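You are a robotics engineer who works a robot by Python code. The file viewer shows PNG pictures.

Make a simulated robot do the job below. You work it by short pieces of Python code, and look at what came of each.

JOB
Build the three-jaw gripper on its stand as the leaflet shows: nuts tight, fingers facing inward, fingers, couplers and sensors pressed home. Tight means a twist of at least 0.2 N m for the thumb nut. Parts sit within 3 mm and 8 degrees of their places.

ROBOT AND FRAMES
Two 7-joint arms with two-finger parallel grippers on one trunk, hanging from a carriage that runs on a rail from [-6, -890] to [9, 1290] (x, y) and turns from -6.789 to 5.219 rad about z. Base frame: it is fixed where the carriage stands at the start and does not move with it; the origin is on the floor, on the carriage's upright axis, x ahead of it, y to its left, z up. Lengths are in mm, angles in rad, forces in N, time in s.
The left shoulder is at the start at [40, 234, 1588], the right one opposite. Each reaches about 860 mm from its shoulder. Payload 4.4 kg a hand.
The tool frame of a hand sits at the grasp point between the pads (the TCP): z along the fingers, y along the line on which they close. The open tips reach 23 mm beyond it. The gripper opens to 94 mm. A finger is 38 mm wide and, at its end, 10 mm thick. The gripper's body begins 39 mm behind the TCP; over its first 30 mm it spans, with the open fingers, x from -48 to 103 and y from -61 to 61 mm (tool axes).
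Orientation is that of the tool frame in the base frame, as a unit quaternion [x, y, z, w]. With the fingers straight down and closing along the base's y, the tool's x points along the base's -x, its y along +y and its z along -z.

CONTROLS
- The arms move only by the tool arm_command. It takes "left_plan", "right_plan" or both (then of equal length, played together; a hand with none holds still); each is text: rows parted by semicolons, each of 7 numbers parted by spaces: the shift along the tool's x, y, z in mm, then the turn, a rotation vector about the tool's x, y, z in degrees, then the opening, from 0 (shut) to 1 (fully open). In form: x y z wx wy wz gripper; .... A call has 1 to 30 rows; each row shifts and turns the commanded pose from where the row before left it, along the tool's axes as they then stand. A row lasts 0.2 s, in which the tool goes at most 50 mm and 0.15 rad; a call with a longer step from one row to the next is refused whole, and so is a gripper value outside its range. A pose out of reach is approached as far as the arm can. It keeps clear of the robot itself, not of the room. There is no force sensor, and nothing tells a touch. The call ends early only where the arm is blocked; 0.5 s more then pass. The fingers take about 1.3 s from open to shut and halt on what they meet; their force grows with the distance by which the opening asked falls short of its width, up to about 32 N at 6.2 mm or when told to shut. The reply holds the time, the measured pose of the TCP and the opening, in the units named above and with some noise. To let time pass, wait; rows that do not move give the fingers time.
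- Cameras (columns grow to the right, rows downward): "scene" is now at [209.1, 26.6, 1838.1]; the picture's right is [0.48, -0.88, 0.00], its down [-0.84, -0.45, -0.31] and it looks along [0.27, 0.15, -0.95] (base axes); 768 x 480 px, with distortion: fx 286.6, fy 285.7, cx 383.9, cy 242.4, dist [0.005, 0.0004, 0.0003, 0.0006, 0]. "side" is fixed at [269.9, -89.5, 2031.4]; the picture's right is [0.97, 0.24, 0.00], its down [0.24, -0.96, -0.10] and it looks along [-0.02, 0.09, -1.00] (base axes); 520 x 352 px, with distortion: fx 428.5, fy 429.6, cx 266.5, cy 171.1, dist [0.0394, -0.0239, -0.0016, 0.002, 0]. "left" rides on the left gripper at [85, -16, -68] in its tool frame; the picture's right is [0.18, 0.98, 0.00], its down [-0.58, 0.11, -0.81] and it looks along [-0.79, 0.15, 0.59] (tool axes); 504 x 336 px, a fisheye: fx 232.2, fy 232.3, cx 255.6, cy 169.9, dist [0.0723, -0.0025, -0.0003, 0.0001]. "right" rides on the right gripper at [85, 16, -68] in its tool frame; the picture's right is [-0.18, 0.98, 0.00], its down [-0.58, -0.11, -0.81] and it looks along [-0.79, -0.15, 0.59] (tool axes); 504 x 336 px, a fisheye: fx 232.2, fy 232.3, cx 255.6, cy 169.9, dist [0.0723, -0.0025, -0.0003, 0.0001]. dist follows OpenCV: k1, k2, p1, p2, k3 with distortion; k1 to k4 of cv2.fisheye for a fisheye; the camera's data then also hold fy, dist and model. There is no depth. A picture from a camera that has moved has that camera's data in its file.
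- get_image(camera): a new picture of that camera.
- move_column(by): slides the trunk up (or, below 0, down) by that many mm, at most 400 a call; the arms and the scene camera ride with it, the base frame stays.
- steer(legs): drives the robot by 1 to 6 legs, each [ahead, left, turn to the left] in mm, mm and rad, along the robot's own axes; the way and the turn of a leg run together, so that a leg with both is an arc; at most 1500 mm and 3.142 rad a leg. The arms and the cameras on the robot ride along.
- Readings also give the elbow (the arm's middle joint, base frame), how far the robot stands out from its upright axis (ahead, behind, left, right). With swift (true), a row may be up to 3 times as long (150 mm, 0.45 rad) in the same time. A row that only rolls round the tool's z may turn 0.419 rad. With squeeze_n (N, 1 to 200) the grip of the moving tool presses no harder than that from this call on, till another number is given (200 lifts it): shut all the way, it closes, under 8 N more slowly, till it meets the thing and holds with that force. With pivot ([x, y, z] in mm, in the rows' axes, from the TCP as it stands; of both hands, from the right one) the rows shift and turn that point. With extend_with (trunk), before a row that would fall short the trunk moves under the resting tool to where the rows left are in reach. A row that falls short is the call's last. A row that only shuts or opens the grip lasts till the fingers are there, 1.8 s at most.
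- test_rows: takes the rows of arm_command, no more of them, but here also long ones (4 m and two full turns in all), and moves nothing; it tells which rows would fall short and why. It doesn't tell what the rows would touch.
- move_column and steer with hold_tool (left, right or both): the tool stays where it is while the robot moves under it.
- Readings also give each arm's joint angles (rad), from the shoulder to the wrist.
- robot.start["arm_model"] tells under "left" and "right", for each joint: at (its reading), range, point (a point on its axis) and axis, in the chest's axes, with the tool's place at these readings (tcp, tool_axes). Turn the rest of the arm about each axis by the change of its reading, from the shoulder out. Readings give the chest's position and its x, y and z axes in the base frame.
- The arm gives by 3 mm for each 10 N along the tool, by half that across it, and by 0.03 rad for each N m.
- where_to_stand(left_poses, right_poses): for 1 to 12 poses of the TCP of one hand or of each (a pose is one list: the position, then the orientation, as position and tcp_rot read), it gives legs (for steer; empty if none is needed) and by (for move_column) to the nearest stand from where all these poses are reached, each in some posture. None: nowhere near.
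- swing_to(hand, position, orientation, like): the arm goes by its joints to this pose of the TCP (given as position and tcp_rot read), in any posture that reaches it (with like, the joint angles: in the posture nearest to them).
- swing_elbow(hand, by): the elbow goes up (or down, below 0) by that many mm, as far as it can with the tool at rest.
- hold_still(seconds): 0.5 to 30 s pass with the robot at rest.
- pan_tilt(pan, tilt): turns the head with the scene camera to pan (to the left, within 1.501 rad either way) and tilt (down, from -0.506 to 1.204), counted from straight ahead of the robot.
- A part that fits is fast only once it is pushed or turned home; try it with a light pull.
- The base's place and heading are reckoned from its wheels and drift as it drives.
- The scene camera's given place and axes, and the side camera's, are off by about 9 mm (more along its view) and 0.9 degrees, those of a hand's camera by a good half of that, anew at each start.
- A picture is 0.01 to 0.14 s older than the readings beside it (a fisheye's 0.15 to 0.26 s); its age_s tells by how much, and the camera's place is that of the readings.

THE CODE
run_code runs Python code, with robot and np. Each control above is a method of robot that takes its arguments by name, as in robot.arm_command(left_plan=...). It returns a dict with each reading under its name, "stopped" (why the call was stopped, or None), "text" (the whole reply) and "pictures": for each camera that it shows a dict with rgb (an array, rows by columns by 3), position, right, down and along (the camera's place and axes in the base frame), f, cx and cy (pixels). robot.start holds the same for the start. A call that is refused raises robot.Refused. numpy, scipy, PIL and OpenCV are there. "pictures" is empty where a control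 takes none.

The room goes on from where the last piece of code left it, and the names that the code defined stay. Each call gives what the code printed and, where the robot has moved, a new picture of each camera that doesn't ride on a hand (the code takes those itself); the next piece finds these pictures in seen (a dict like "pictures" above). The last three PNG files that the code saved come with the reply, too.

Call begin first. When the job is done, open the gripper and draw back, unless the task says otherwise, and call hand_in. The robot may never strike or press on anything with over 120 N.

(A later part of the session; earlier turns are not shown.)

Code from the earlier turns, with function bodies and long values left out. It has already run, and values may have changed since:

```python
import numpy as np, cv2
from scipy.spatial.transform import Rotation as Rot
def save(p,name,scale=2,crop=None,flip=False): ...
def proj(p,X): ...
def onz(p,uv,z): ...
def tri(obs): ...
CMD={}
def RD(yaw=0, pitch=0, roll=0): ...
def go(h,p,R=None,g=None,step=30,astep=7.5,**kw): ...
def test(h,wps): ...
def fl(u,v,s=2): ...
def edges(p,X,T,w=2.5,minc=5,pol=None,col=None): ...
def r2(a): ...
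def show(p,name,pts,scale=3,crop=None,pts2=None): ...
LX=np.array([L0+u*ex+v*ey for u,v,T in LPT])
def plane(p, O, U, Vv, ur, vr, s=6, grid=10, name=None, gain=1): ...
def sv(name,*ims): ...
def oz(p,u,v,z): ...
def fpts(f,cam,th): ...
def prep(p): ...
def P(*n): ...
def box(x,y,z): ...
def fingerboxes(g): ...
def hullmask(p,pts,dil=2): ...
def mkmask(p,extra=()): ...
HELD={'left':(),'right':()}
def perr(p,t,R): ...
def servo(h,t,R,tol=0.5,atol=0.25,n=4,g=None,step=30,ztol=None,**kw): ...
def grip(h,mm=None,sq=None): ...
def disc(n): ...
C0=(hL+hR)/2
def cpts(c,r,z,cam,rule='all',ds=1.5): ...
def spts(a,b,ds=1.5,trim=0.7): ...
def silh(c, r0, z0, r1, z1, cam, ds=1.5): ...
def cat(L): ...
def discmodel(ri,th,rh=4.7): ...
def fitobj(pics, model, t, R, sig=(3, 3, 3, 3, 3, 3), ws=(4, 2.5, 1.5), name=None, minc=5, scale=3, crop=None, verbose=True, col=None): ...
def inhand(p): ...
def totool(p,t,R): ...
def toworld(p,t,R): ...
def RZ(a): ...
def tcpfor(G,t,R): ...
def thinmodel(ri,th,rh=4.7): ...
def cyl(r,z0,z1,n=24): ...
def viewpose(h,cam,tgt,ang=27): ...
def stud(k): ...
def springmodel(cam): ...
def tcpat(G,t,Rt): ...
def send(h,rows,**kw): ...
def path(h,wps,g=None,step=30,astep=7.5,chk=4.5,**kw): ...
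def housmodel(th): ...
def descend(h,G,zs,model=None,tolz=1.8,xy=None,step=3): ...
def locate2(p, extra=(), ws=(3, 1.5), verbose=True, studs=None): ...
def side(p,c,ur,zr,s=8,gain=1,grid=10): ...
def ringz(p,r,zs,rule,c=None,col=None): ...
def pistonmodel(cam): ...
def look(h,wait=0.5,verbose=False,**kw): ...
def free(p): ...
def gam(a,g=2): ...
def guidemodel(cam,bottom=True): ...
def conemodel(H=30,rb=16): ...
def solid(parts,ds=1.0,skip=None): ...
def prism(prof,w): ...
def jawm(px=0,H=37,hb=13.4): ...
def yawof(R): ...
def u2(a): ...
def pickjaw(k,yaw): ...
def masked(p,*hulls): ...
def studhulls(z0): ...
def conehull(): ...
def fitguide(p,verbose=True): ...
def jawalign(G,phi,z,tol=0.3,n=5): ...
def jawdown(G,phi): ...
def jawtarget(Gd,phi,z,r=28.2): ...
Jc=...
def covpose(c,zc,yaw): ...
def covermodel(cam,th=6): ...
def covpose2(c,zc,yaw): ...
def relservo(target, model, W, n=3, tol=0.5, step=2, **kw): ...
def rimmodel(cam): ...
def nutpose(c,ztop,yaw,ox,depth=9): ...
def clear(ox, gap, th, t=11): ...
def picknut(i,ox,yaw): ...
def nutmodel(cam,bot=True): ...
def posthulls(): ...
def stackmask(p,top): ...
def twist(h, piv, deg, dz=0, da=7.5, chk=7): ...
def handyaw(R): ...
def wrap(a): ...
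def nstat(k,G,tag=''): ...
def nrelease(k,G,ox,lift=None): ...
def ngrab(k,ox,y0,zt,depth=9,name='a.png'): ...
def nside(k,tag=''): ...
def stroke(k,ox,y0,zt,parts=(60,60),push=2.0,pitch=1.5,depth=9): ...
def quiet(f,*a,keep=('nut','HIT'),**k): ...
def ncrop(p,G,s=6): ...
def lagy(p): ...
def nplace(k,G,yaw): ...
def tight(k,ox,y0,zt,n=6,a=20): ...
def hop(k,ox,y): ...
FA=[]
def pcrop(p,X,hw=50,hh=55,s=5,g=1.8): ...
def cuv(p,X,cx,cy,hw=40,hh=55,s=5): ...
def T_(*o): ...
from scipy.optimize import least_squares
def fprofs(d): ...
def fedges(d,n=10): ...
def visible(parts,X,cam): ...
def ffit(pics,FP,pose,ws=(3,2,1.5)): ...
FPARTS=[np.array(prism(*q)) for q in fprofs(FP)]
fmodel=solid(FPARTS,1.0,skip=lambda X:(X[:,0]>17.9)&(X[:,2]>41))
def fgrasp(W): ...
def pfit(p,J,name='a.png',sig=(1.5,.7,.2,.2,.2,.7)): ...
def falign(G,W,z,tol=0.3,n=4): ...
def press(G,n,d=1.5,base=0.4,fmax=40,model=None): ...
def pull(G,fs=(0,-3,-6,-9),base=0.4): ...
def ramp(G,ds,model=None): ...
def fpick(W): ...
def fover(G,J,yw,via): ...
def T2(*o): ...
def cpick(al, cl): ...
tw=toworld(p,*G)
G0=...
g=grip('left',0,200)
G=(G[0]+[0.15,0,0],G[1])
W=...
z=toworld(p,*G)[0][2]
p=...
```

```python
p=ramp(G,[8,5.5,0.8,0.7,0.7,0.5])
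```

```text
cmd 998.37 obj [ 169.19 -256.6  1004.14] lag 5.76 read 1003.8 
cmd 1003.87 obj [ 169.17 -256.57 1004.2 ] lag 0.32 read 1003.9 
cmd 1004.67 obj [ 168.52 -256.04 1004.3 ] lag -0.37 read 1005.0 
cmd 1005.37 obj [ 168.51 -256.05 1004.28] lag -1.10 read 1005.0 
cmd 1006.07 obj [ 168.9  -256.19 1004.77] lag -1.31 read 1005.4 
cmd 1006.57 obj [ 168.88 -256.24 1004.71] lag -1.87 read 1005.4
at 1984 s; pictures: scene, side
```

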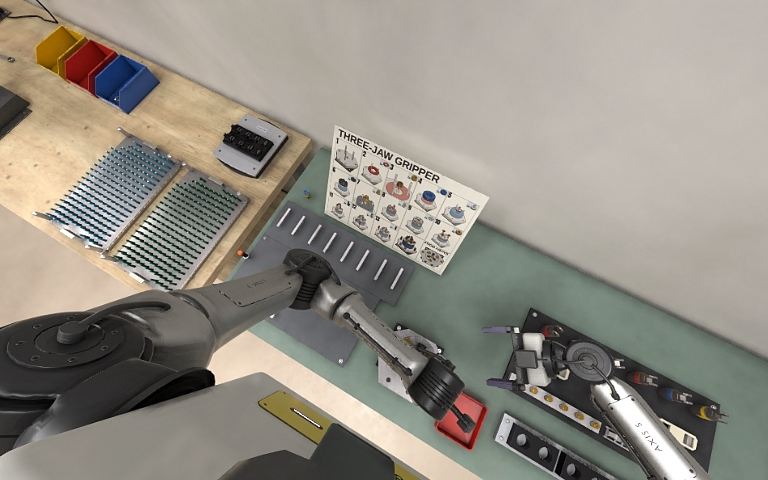

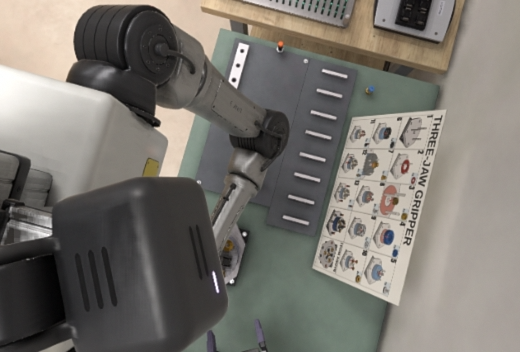

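```python
p=ramp(G,[-3,-3,3.7])
grip('left',28,200); HELD['left']=()
go('left',CMD['left'][0]+[0,0,52],step=8)
p=look('left'); save(p,'c.png',flip=True)
wp=[(np.r_[185,-120,1100.],RD(40)),(np.r_[170,60,1030.],RD(20)),(np.r_[45,235,975.],RD(20))]
r=test('left',wp); print(r); assert 'every row' in str(r)
path('left',wp,g=70/94,chk=7)
CA=[]
for y,z in ((20,955),(-60,962),(-150,955)):
    c=np.r_[34,238,z]
    r=test('left',[(c,RD(y))]); print(r)
    if 'every row' not in str(r): continue
    go('left',c,RD(y),chk=7); p=look('left'); CA.append(p); print(p['t'],p.get('sd'))
sv('a.png',*[pcrop(p,(34,238,902),35,45,7) for p in CA]); save(CA[0],'b.png',flip=True)
```

```text
cmd 1003.57 obj [ 168.82 -256.25 1004.32] lag 0.75 read 1005.0 
cmd 1000.57 obj [ 168.8  -256.45 1004.21] lag 3.63 read 1005.0 
cmd 1004.27 obj [ 168.76 -256.41 1004.23] lag -0.05 read 1005.0 
gap 28.4
every row is in reach
every row is in reach
[ 31.92 238.13 953.82] [0.2  0.16 0.21 0.19 0.15 0.12]
every row is in reach
[ 33.65 238.19 960.03] [0.19 0.16 0.21 0.2  0.24 0.2 ]
every row is in reach
[ 33.18 237.63 953.23] [0.08 0.14 0.16 0.22 0.23 0.13]
at 2003 s; pictures: scene, side, c.png, a.png, b.png
```

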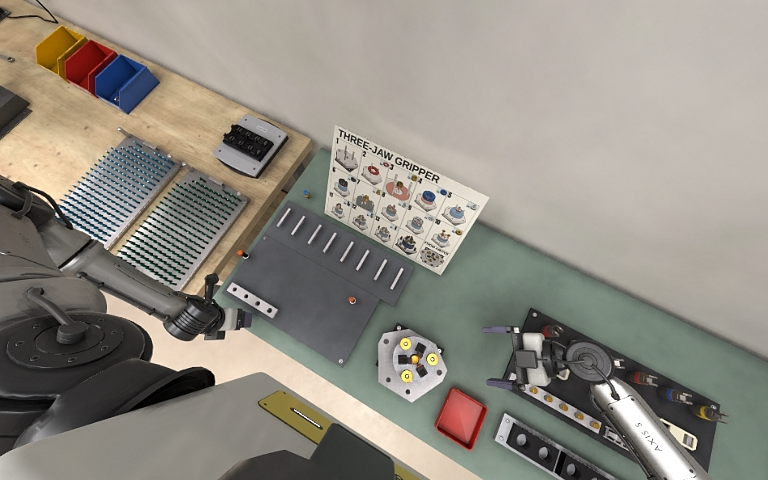

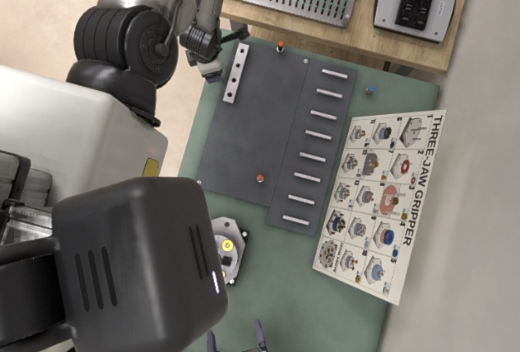

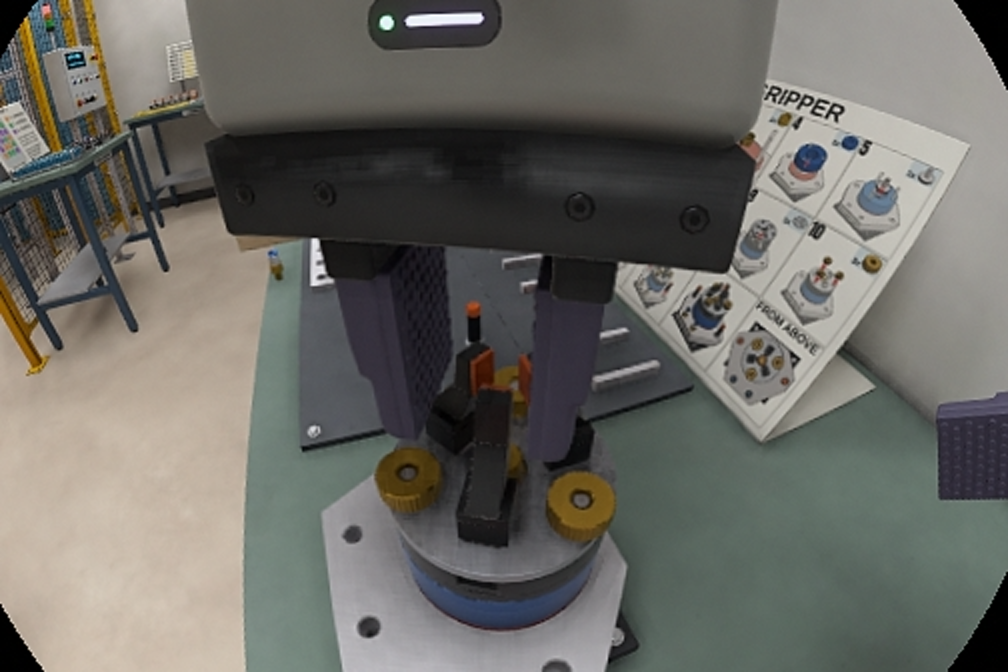

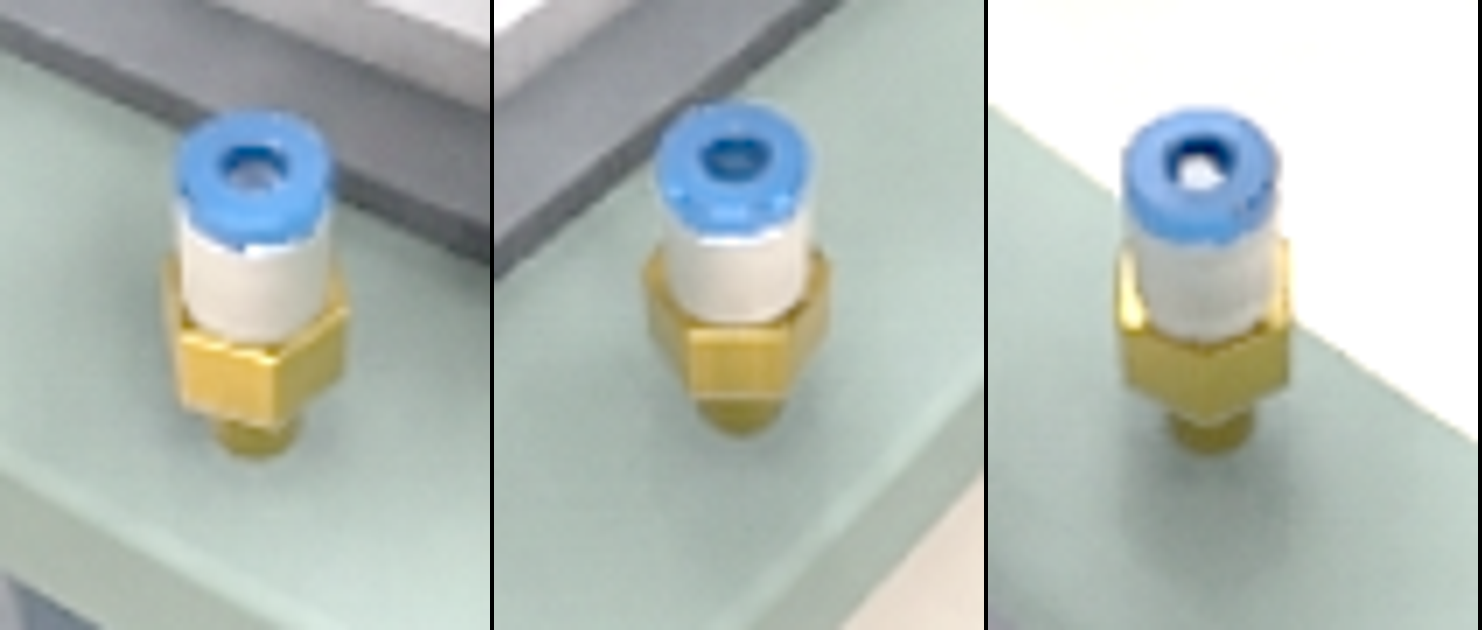

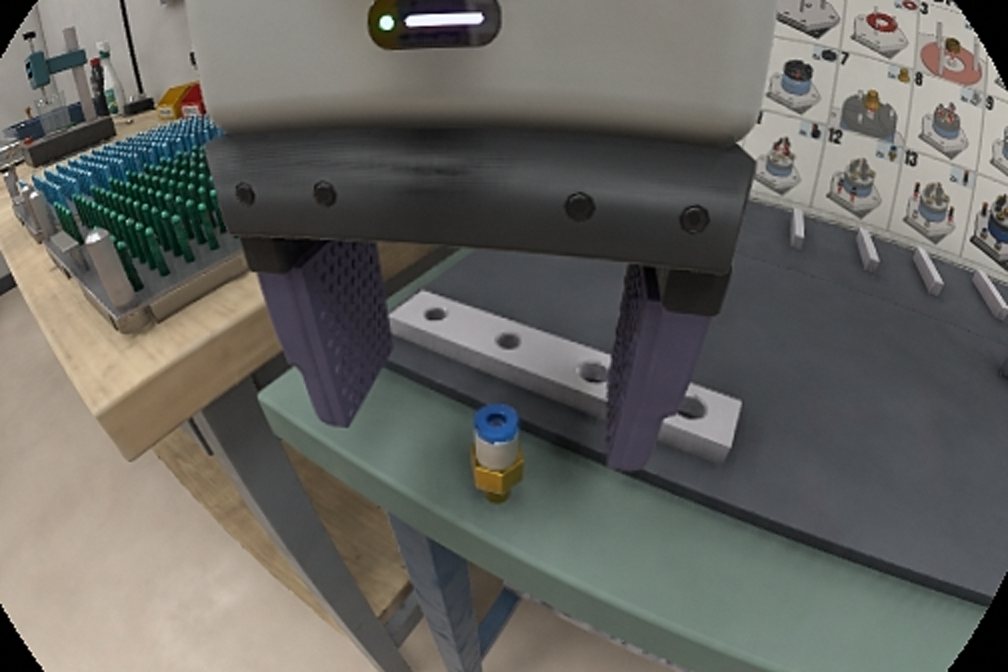

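```python
X0=(34,238,902)
def T3(*o): return tri([(CA[i],cuv(CA[i],X0,x-494*i,y,35,45,7)) for i,x,y in o])
top=T3((0,253,168),(1,735,158),(2,1201,162)); print(top)
def pfitgen(pics,mk,par,sig,ws=(3,2,1.3),name='a.png',scale=8,minc=4):
    # mk(par,cam)->(X,T) in the world frame, with a fixed number of points; par: dict
    K=list(par); x0=np.array([par[k] for k in K],float); x=x0.copy(); sg=np.array([sig.get(k,1.) for k in K])
    for w in ws:
        O=[]
        for p in pics:
            X,T,vis=mk(dict(zip(K,x)),p['position'],True); v=np.where(vis)[0]; ok,e,n,g=edges(p,X[v],T[v],w,minc); O.append((p,v[ok],e[ok],n[ok],v))
        def res(x): return np.concatenate([((proj(p,mk(dict(zip(K,x)),p['position'])[0][v])-e)*n).sum(1)*2 for p,v,e,n,_ in O]+[(x-x0)/sg])
        r=least_squares(res,x,loss='cauchy',f_scale=0.7); x=r.x
    ims=[]
    for p,v,e,n,va in O:
        u=proj(p,mk(dict(zip(K,x)),p['position'])[0][va]); c=(int(u[:,0].min())-8,int(u[:,1].min())-8,int(u[:,0].max())+8,int(u[:,1].max())+8); ims.append(show(p,None,e,scale,c,u))
    sv(name,*ims); print('med',np.median(np.abs(r.fun))/2)
    return {k:round(float(v),2) for k,v in zip(K,x)}
def arc(r,z,a0,a1,n): 
    t=np.radians(np.linspace(a0,a1,n)); return np.c_[r*np.cos(t),r*np.sin(t),np.full(n,z)],np.c_[-np.sin(t),np.cos(t),np.zeros(n)]
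def seg(a,b,n):
    a=np.array(a,float);b=np.array(b,float);f=np.linspace(.12,.88,n)[:,None]; return a+f*(b-a),np.tile((b-a)/np.linalg.norm(b-a),(n,1))
def sil(r,z0,z1,az,D,n):
    d=np.degrees(np.arccos(r/D)); return [seg(np.r_[r*u2(az+s*d)[:2],z0],np.r_[r*u2(az+s*d)[:2],z1],n) for s in(-1,1)]
def hexv(af,z0,z1,yaw): return np.array([np.r_[af/np.sqrt(3)*u2(yaw+60*k)[:2],z] for k in range(6) for z in(z0,z1)])
def cparts(d): return [cyl(d['rs']-.05,0,d['z1'],32),hexv(d['af'],d['z1'],d['z2'],d['yaw']),cyl(d['rb']-.05,d['z2'],d['z3'],32),cyl(d['rc']-.05,d['z3'],d['z4'],32)]
def clocal(d,cam,vis=False):
    az=np.degrees(np.arctan2(cam[1],cam[0])); D=np.hypot(*cam[:2]); H=hexv(d['af'],d['z1'],d['z2'],d['yaw'])
    L=[arc(d['rs'],0,az-75,az+75,12),arc(d['rb'],d['z2'],az-75,az+75,16),arc(d['rc'],d['z3'],az-70,az+70,16),arc(d['rc'],d['z4'],az+100,az+260,22),arc(d['rh'],d['z4'],az+100,az+260,10)]
    L+=sil(d['rs'],1,d['z1'],az,D,12)+sil(d['rb'],d['z2'],d['z3'],az,D,12)
    for k in range(6):
        L+=[seg(H[2*k],H[2*k+1],7),seg(H[2*k],H[(2*k+2)%12],8),seg(H[2*k+1],H[(2*k+3)%12],8)]
    X=np.concatenate([l[0] for l in L]);T=np.concatenate([l[1] for l in L])
    return X,T,(visible(cparts(d),X,cam) if vis else None)
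def cmk(d,cam,vis=False):
    o=np.array([d['x'],d['y'],d['z']]); X,T,v=clocal(d,cam-o,vis); return X+o,T,v
sv('b.png',*[side(p,top[0][:2],(-16,16),(872,932),s=12,grid=5) for p in CA])
for k,(x,y) in enumerate([(272,365),(272,424),(182,342),(184,408)]):
    print([onz(CA[0],cuv(CA[0],X0,x,y,35,45,7),z)[:2]-top[0][:2] for z in (894,896,904,906)])
```

```text
(array([ 34.66, 236.14, 922.14]), array([0.19, 0.02, 0.18]))
[array([-0.19, -1.87]), array([-1.42, -2.6 ]), array([-6.34, -5.5 ]), array([-7.57, -6.23])]
[array([-6.26, -5.47]), array([-7.4 , -6.14]), array([-11.96,  -8.84]), array([-13.1 ,  -9.51])]
[array([-2.41,  7.38]), array([-3.61,  6.52]), array([-8.4 ,  3.06]), array([-9.6,  2.2])]
[array([-9.07,  2.85]), array([-10.17,   2.06]), array([-14.57,  -1.13]), array([-15.67,  -1.93])]
at 2003 s; pictures: b.png
```

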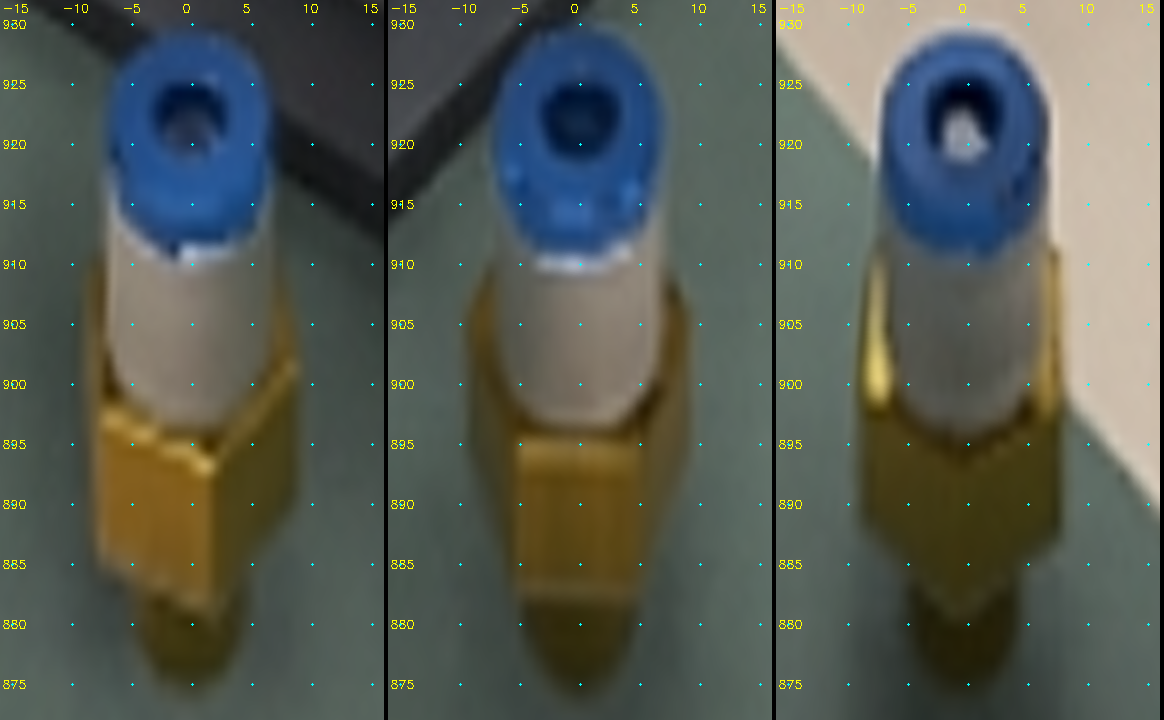

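```python
CPAR=dict(x=34.66,y=236.14,z=880.2,yaw=40.,rs=4.8,z1=14.,af=16.2,z2=25.,rb=7.2,z3=39.,rc=7.0,z4=42.,rh=3.1)
CP1=pfitgen([free(p) for p in CA],cmk,CPAR,dict(yaw=5,z=.5,z1=2,z2=2))
print(CP1)
print({k:round(P(k),1) if np.ndim(P(k))==0 else P(k) for k in []})
print(P('cLx','cLy'),P('cRx','cRy'),P('hLx','hLy'),P('hRx','hRy'))
```

```text
med 0.2839843005908642
{'x': 34.77, 'y': 236.18, 'z': 881.75, 'yaw': 40.81, 'rs': 4.63, 'z1': 12.6, 'af': 16.09, 'z2': 24.1, 'rb': 6.9, 'z3': 37.64, 'rc': 7.05, 'z4': 40.27, 'rh': 3.1}
{}
[ 104.56 -202.8 ] [ 104.08 -258.76] [ 183.88 -153.37] [ 182.69 -309.34]
at 2003 s; pictures: a.png
```

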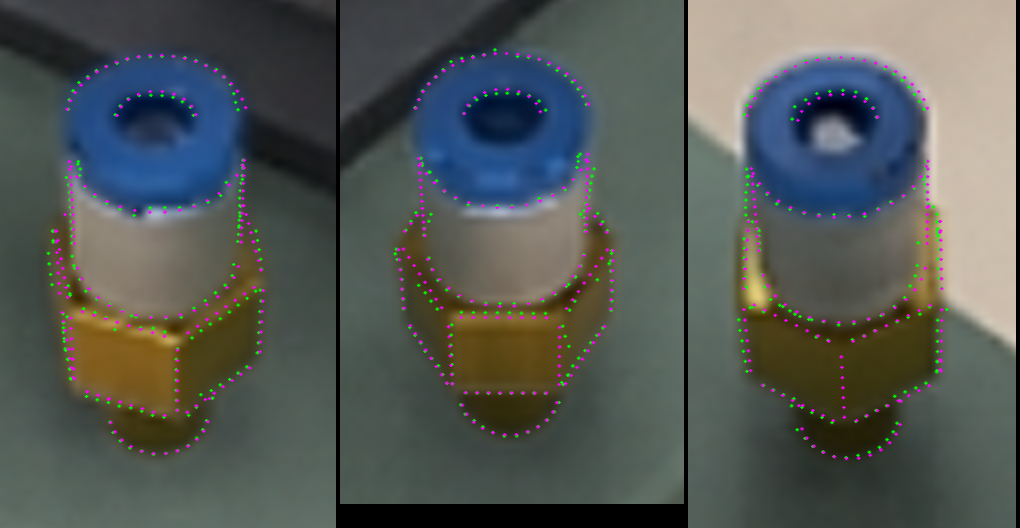

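```python
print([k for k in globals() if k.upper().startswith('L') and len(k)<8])
pp=FA[3]
print(onz(FA[2],fl(500,500),888))
# the leaflet plane: bottom edge near x=440 at z=880, top near x=588 at z=1145
def onleaf(p,uv):
    a=onz(p,uv,0.); c=p['position']; d=a-c
    n=np.array([265,0,-148.]); s=((np.array([440,0,880.])-c)@n)/(d@n); return c+s*d
go('left',np.r_[60,220,1000.],RD(-60),chk=7)
path('left',[(np.r_[250,0,1030.],RD(-10)),(np.r_[385,-135,1005.],RD(-5,10))],g=1,chk=7)
p=look('left'); save(p,'a.png',scale=3,flip=True); LF1=p
```

```text
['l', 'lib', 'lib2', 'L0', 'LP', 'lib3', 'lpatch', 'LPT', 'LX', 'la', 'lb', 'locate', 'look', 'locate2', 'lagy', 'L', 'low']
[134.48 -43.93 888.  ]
at 2010 s; pictures: scene, side, a.png
```

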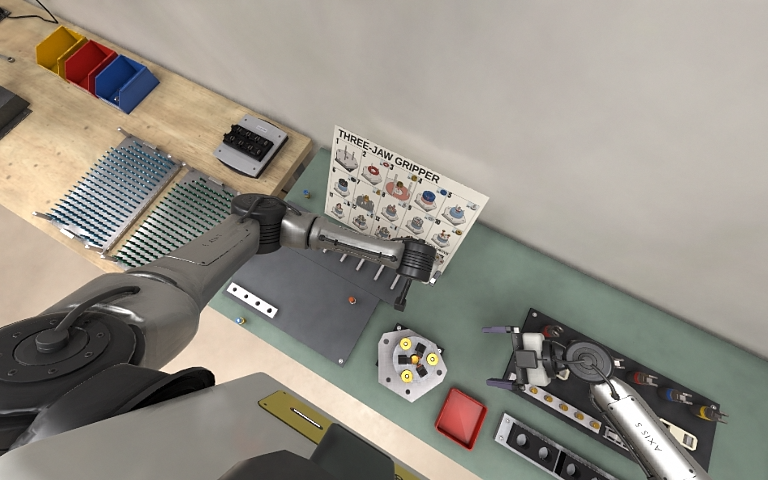

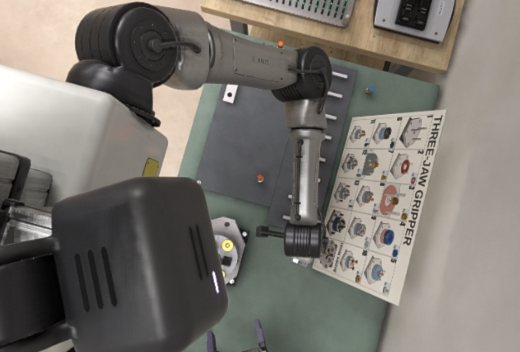

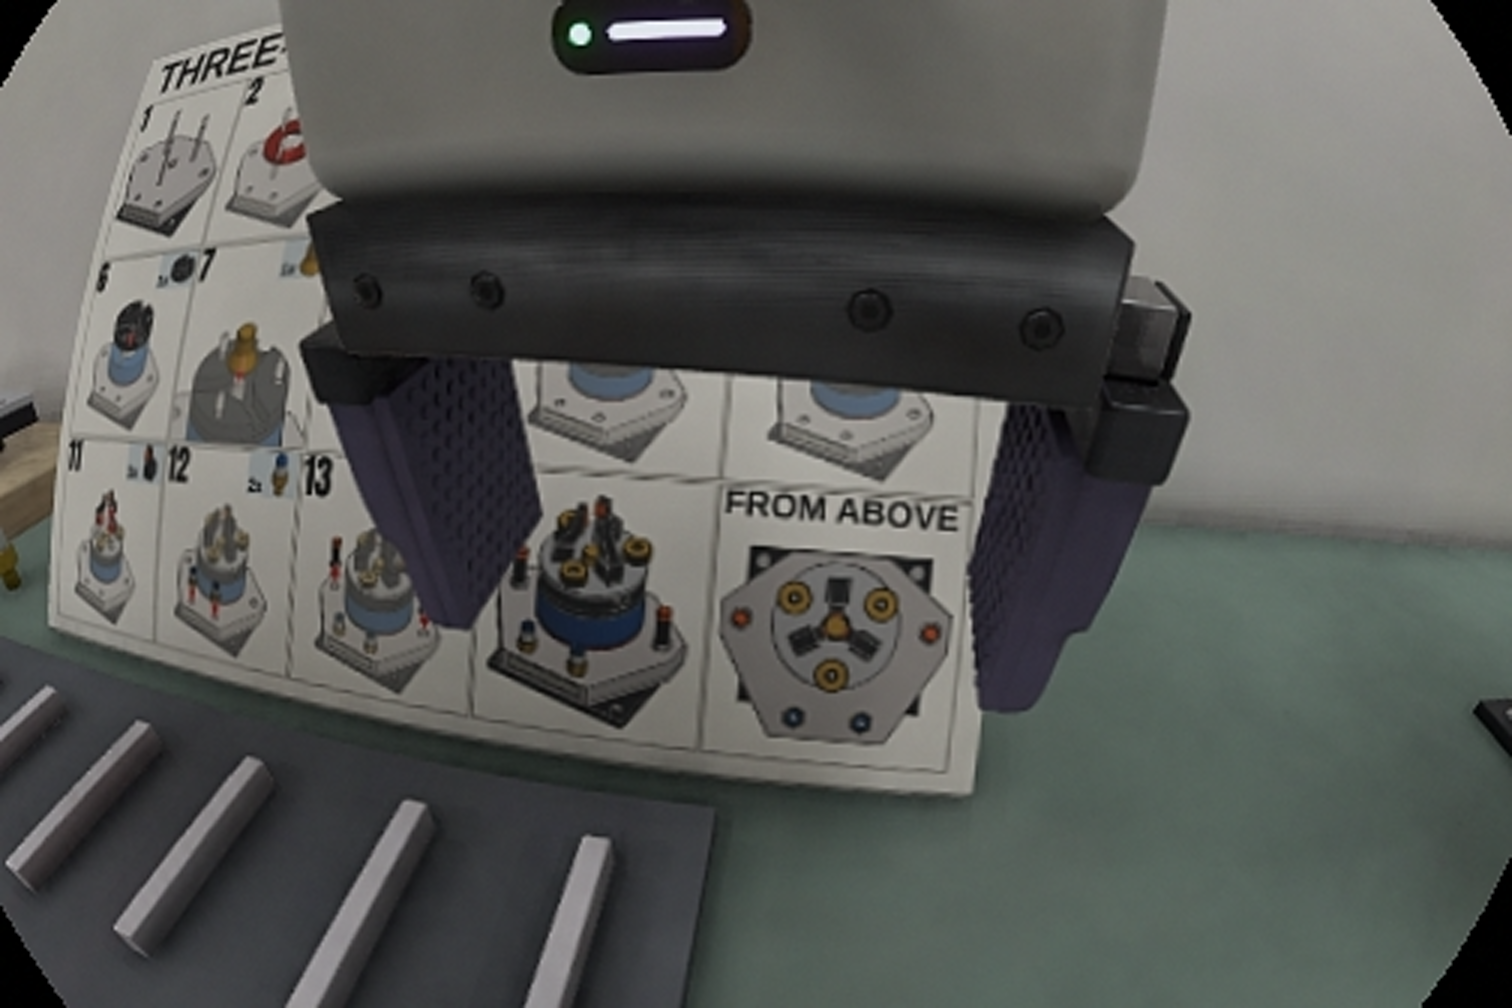

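```python
cL_=onleaf(LF1,fl(794,717,3)); cR_=onleaf(LF1,fl(861,722,3)); print(cL_,cR_, 'corner',onz(LF1,fl(970,795,3),880),onz(LF1,fl(50,625,3),880))
print(type(LX),np.shape(LX))
try:
    A=np.array(LX).reshape(-1,3); cm=A.mean(0); nn=np.linalg.svd(A-cm)[2][2]; nn*=np.sign(-nn[0]); print(cm,nn)
except Exception as e: print(e)
```

```text
[ 448.75 -149.24  895.66] [ 448.71 -171.8   895.6 ] corner [ 432.23 -210.29  880.  ] [440.34 222.67 880.  ]
<class 'numpy.ndarray'> (83, 3)
[ 516.03   10.77 1029.09] [-0.86  0.02  0.51]
at 2010 s; pictures: none, as the robot has not moved
```

```python
def onleaf(p,uv):
    a=onz(p,uv,0.); c=p['position']; d=a-c; return c+((cm-c)@nn)/(d@nn)*d
cL_=onleaf(LF1,fl(794,717,3)); cR_=onleaf(LF1,fl(861,722,3)); tg=(cL_+cR_)/2; print(cL_,cR_)
Rl=Rot.from_matrix(np.array([[0,1,0],[0.8192,0,0.5736],[0.5736,0,-0.8192]]).T)
Vv=np.cross(nn,[0,-1,0]); Vv*=np.sign(Vv[2]); Vv/=np.linalg.norm(Vv); U=np.cross(Vv,nn)
Tl=tg+Vv*14+nn*48+[0,-48,0]; print(Tl,U,Vv)
hp=np.r_[box((-19.3,19.5),(-13,13),(22.5,-39)),box((-25,25),(-61,61),(-39,-90)),box((-48,103),(-40,25),(-39,-110))]
Xw=Tl+Rl.apply(hp); print('leaflet clearance',((Xw-cm)@nn).min(),'lowest',Xw[:,2].min())
wp=[(np.r_[365,-150,1010.],RD(-60)),(Tl+nn*35+[0,0,25],Rl),(Tl,Rl)]
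r=test('left',wp); print(r); assert 'every row' in str(r)
go('left',*wp[0],g=0.02,chk=7); path('left',wp[1:],step=12,chk=7)
LF=[]
for d in ((0,0,0),(0,2.3,1),(-1.5,-2.2,1.7),(-1,4.1,2.6),(-2,-4,3)):
    go('left',Tl+d,step=4,chk=7); LF.append(look('left'))
save(LF[0],'a.png',flip=True)
ims=[np.array(plane(p,tg,U,Vv,(-24,24),(-10,14),s=24,grid=100)).astype(np.float32) for p in LF]
ref=ims[0].mean(2); acc=[]
for im in ims:
    Wm=np.eye(2,3,dtype=np.float32)
    try: cv2.findTransformECC(cv2.GaussianBlur(ref,(0,0),4),cv2.GaussianBlur(im.mean(2),(0,0),4),Wm,cv2.MOTION_TRANSLATION)
    except Exception as e: print('ecc')
    acc.append(cv2.warpAffine(im,Wm,im.shape[1::-1],flags=cv2.INTER_CUBIC|cv2.WARP_INVERSE_MAP))
m=np.mean(acc,0); m=m+1.0*(m-cv2.GaussianBlur(m,(0,0),12))
sv('b.png',gam(np.clip(m,0,255).astype(np.uint8),1.4))
```

```text
[ 438.58 -149.01  905.71] [ 438.19 -170.17  906.01]
[ 404.25 -206.48  942.38] [-0.02 -1.    0.01] [0.51 0.   0.86]
leaflet clearance 20.598123770294556 lowest 916.4969624347458
every row is in reach
at 2021 s; pictures: scene, side, a.png, b.png
```

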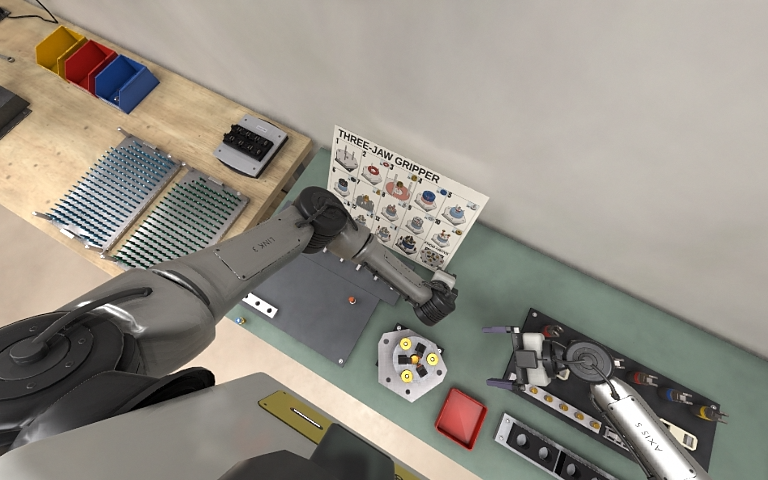

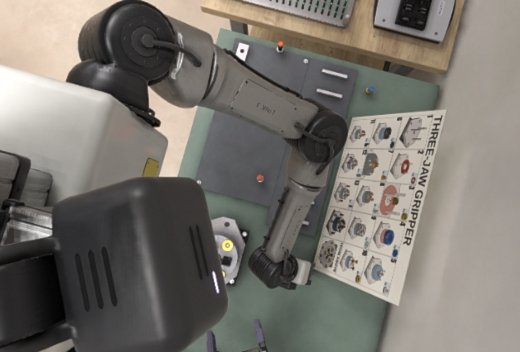

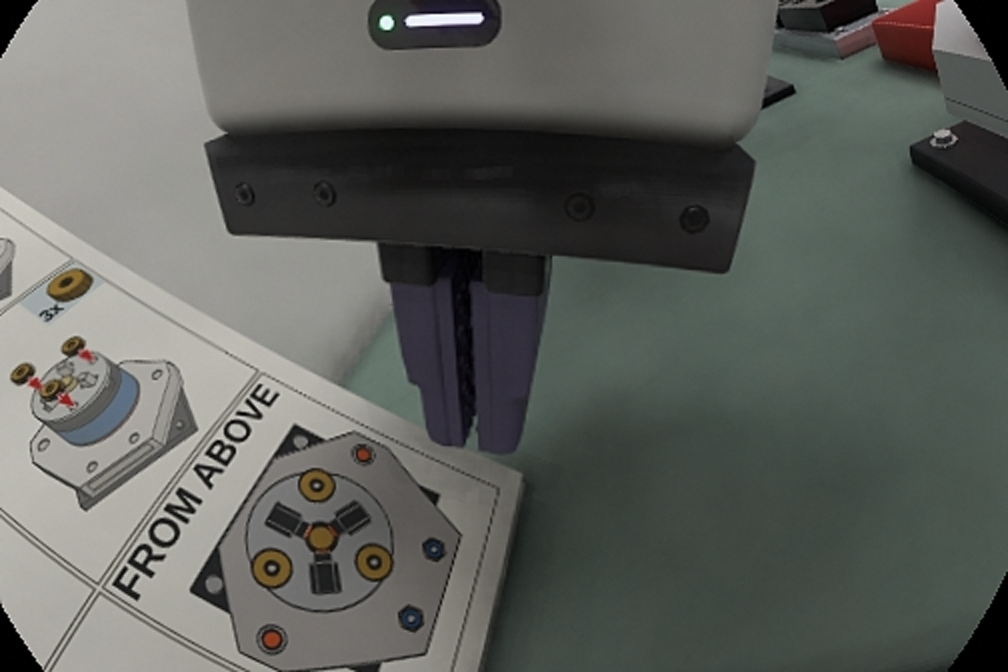

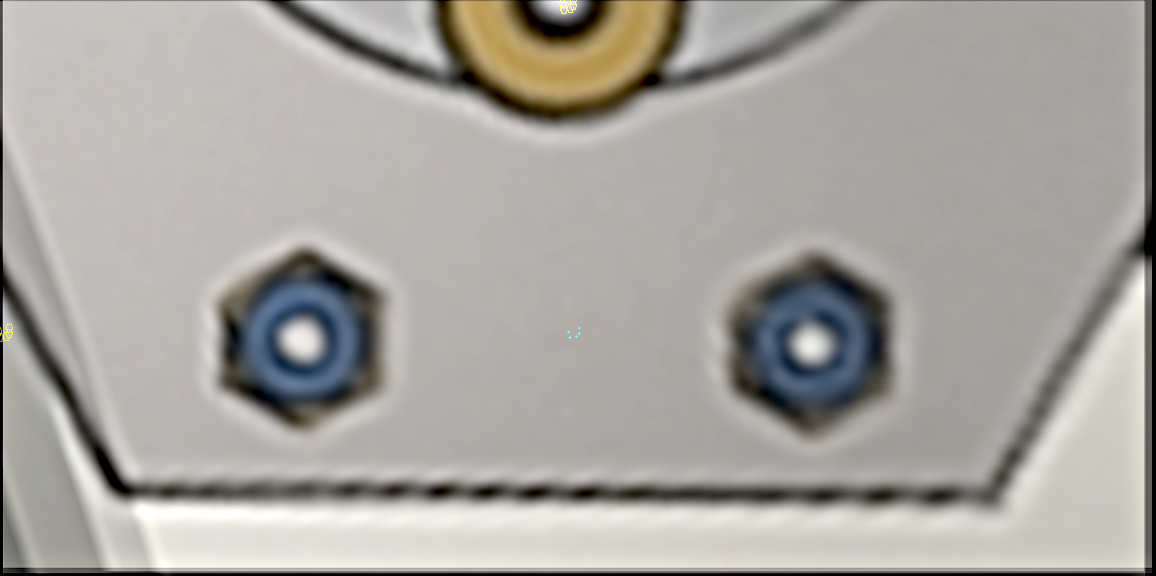

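```python
path('left',[(Tl+nn*35+[0,0,25],Rl),(np.r_[350,-130,1015.],RD(-60))],step=15,chk=7)
CD=dict(CP1); CD.update(rs=4.9,z1=14.1,z2=25.7,z3=39.2,z4=41.8,rb=6.95,rc=7.0,af=16.05,yaw=0.)
def cmodel(cam):
    X,T,v=clocal(CD,cam,True); k=v&(X[:,2]>0.5); 
    az=np.degrees(np.arctan2(cam[1],cam[0])); A,B=arc(4.63,1.55,az-75,az+75,12); va=visible(cparts(CD)[1:],A,cam)
    return np.r_[X[k],A[va]],np.r_[T[k],B[va]]
def tgrasp(W,yaw,zl,xa=-9,pitch=15): R=RD(yaw,pitch); return W[0]+[0,0,zl]-R.apply([xa,0,22.4]),R
WK=(np.r_[34.77,236.18,880.2],RZ(40.8))
T=tgrasp(WK,10.8,27.9)
wp=[(np.r_[200,80,1020.],RD(-10)),(T[0]+[0,0,50],T[1])]
r=test('left',wp+[T]); print(r); assert 'every row' in str(r)
path('left',wp,g=40/94,chk=7)
p=servo('left',T[0]+[0,0,28],T[1],n=2,step=8)
WK=fitobj(free(p),cmodel,*WK,sig=(1.5,1.5,.3,.01,.01,2),ws=(3,2,1.3),minc=4)
T=tgrasp(WK,10.8,27.9)
p=servo('left',*T,n=3,step=5,tol=0.4)
G0=fitobj(inhand(p),cmodel,*totool(p,*WK),sig=(.7,.7,.4,.2,.2,.2),ws=(2,1.3),minc=4,name='a.png',scale=8)
Gt=(T[1].inv().apply(WK[0]-T[0]),T[1].inv()*WK[1]); print(Gt[0])
save(p,'b.png',flip=True)
```

```text
every row is in reach
 servo left err [-1.26 -1.11 -0.81] rot [-0.01  0.02  0.29] sd [0.39 0.18 0.25]
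 servo left err [-0.31  0.5   0.06] rot [-0.02  0.11 -0.23] sd [0.4  0.18 0.26]
fit t [ 34.29 236.31 880.37] drot [-0.   -0.   -0.03] n 187 med 0.32 sd [0.25 0.1  0.21] [0.01 0.01 0.79]
 servo left err [ 0.36 -0.96  0.22] rot [ 0.03  0.08 -0.12] sd [0. 0. 0.]
 servo left err [ 0.07  0.33 -0.22] rot [ 0.12  0.1  -0.18] sd [0. 0. 0.]
fit t [-1.93 -1.37 48.78] drot [-0.08 -0.1  -0.01] n 194 med 0.29 sd [0.22 0.08 0.21] [0.15 0.18 0.19]
[-1.78  0.   49.35]
at 2033 s; pictures: scene, side, a.png, b.png
```

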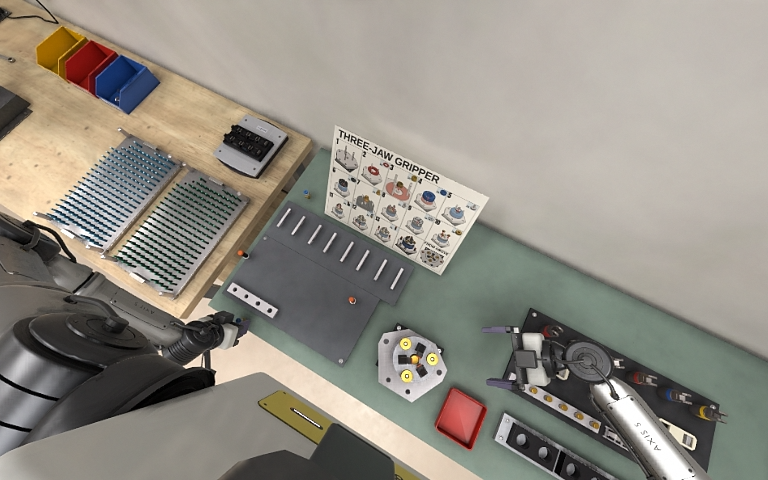

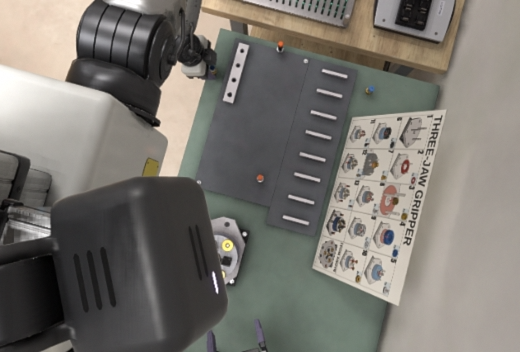

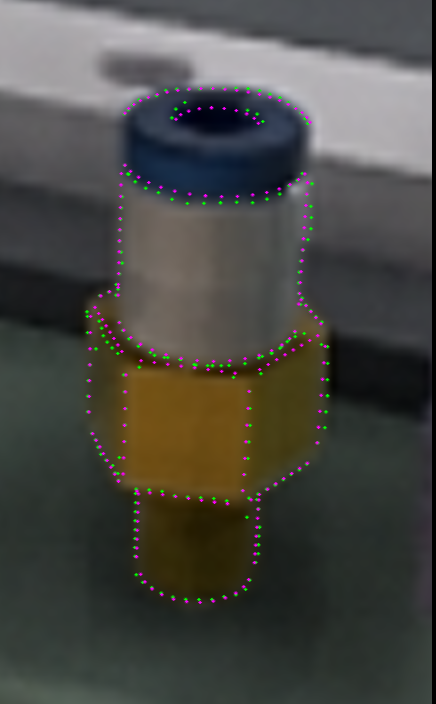

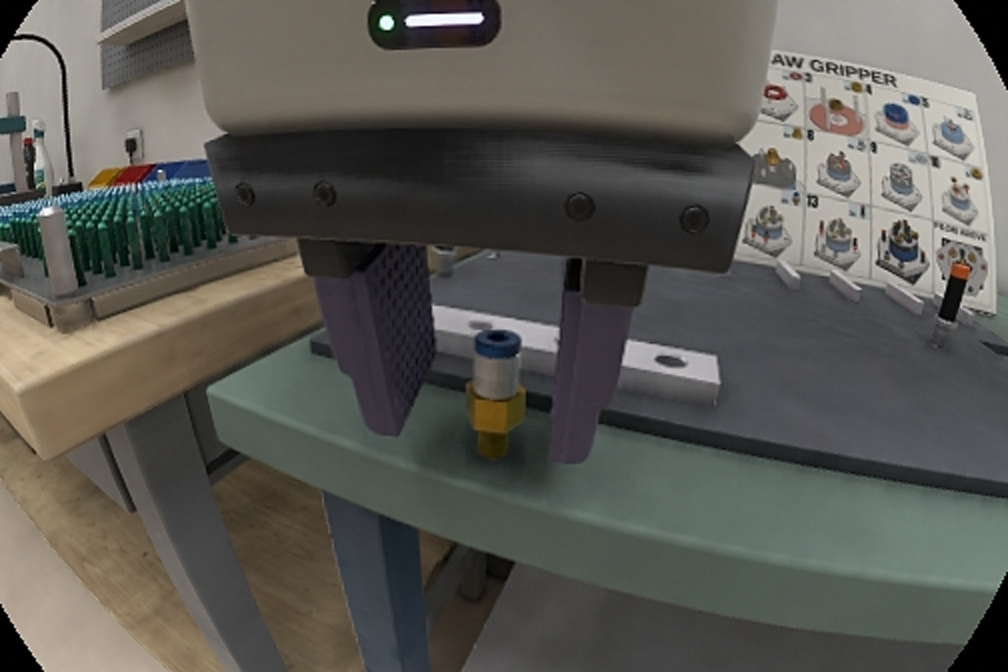

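```python
def center(model,G0,Gt,n=4,name='c.png',ztol=(-0.2,0.9)):
    p=look('left')
    for i in range(n):
        e=G0[0]-Gt[0]
        if abs(e[1])<0.35 and abs(e[0])<1 and ztol[0]<e[2]<ztol[1]: break
        d=(e-[0,0,0.3])*(1 if i==0 else 0.7)
        go('left',CMD['left'][0]+CMD['left'][1].apply(d),step=3,chk=7); p=look('left')
        G0=fitobj(inhand(p),model,G0[0]-d,G0[1],sig=(.8,.8,.6,.2,.2,.2),ws=(3,2,1.3),minc=4,name=name,scale=7)
    return G0
G0=center(cmodel,G0,Gt)
print(G0[0]-Gt[0])
assert abs(G0[0][1])<0.7 and G0[0][2]>Gt[0][2]-0.3
grip('left',22,200); grip('left',0,6); g=grip('left',0,200)
p=look('left'); save(p,'c.png',flip=True)
assert 11<g<15
go('left',CMD['left'][0]+[0,0,35],step=8)
p=look('left')
G=fitobj(inhand(p),cmodel,G0[0]*[1,0,1],Gt[1],sig=(.6,.4,.3,.2,1,2),ws=(2,1.3),minc=4,name='a.png',scale=8)
HELD['left']=(G[0]+G[1].apply(cyl(9.5,0,42)),)
```

```text
fit t [-1.85 -0.21 48.92] drot [-0.05 -0.1   0.03] n 188 med 0.32 sd [0.24 0.09 0.23] [0.15 0.18 0.19]
fit t [-1.31 -0.41 49.5 ] drot [ 0.12 -0.16 -0.01] n 180 med 0.25 sd [0.24 0.09 0.24] [0.15 0.18 0.19]
fit t [-1.78  0.85 49.46] drot [ 0.01 -0.13 -0.02] n 190 med 0.30 sd [0.24 0.09 0.24] [0.15 0.18 0.19]
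fit t [-2.16 -0.12 49.56] drot [-0.  -0.1  0. ] n 186 med 0.29 sd [0.24 0.09 0.24] [0.15 0.18 0.19]
[-0.38 -0.12  0.21]
gap 22.6
gap 13.6
gap 13.1
fit t [-1.98  0.23 49.55] drot [ 0.01 -0.04 -0.25] n 43 med 0.21 sd [0.28 0.12 0.26] [0.19 0.58 1.38]
at 2044 s; pictures: scene, side, c.png, a.png
```

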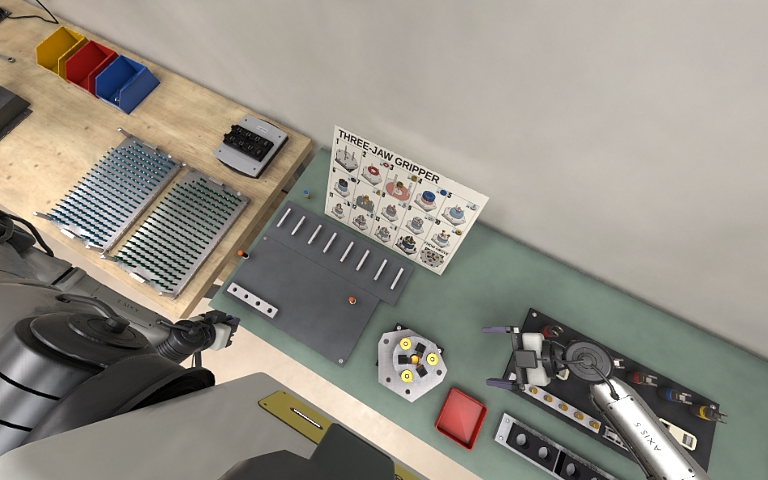

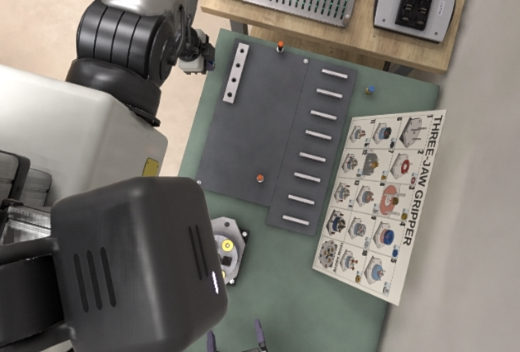

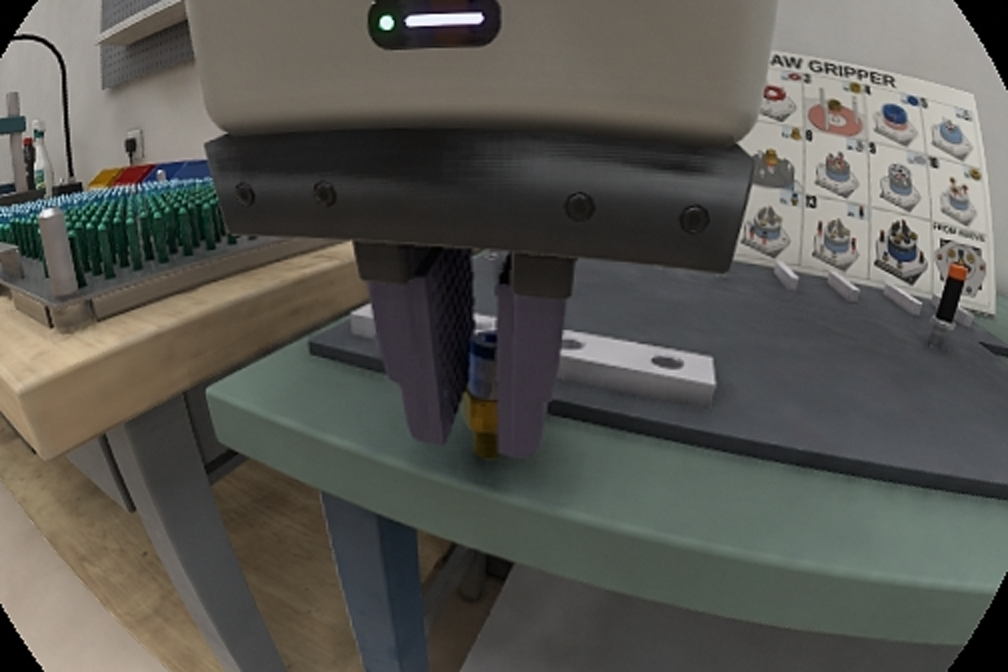

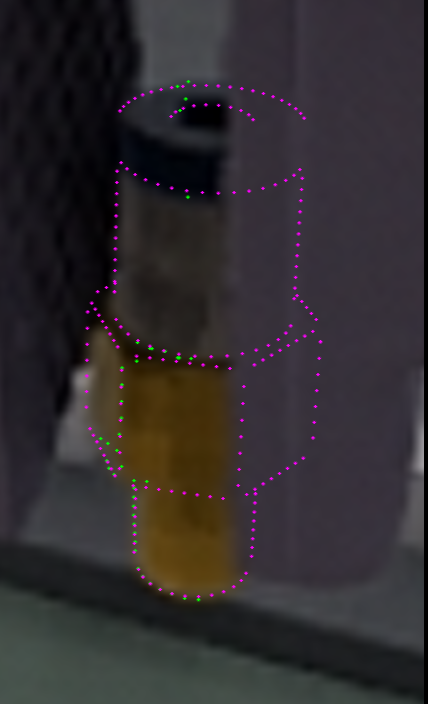

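```python
def hover(G,xy,yw,via,z=948):
    T=tcpfor(G,np.r_[xy,z],RZ(yw)); out=np.r_[(xy-C0)/np.linalg.norm(xy-C0),0]
    wp=via+[(T[0]+out*25+[0,0,15],T[1]),(T[0]+out*8+[0,0,8],T[1])]
    r=test('left',wp+[(T[0]-[0,0,35],T[1])]); print(r); assert 'every row' in str(r)
    path('left',wp[:-1],chk=7); go('left',*wp[-1],step=8,chk=7)
    p=servo('left',*T,n=2,step=5); return p
cR=P('cRx','cRy'); cL=P('cLx','cLy')
p=hover(G,cR,59.56,[(np.r_[50,150,1005.],RD(15,15)),(np.r_[60,-120,1015.],RD(25,15))])
print(handyaw(p['Rw']))
def holefit(p,xy,r,name='a.png'):
    q=dict(p); q['mask']=p['mask']
    m=lambda cam:cat([cpts((0,0),r,0,cam,'all',0.7)])
    return fitobj(q,m,np.r_[xy,936.2],Rot.identity(),sig=(1,1,.05,.01,.01,.01),ws=(2,1.3),name=name,scale=10)
H=holefit(p,cR,5.6); print(H[0][:2]-cR)
Gx=fitobj(inhand(p),cmodel,*G,sig=(.6,.4,.2,.2,1,2),ws=(2,1.3),minc=4)
save(p,'b.png',flip=True)
```

```text
every row is in reach
 servo left err [-1.34  2.07 -0.22] rot [-0.03  0.02 -0.17] sd [0.15 0.15 0.16]
 servo left err [ 1.15 -0.22 -0.33] rot [-0.04  0.05  0.35] sd [0.13 0.14 0.15]
29.674977524429032
fit t [ 103.54 -258.71  936.2 ] drot [0. 0. 0.] n 38 med 0.34 sd [0.14 0.13 0.05] [0.01 0.01 0.01]
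[-0.54  0.05]
fit t [-2.3   0.03 49.52] drot [ 0.06 -0.    1.69] n 42 med 0.46 sd [0.25 0.12 0.19] [0.19 0.6  1.44]
at 2052 s; pictures: scene, side, a.png, b.png
```

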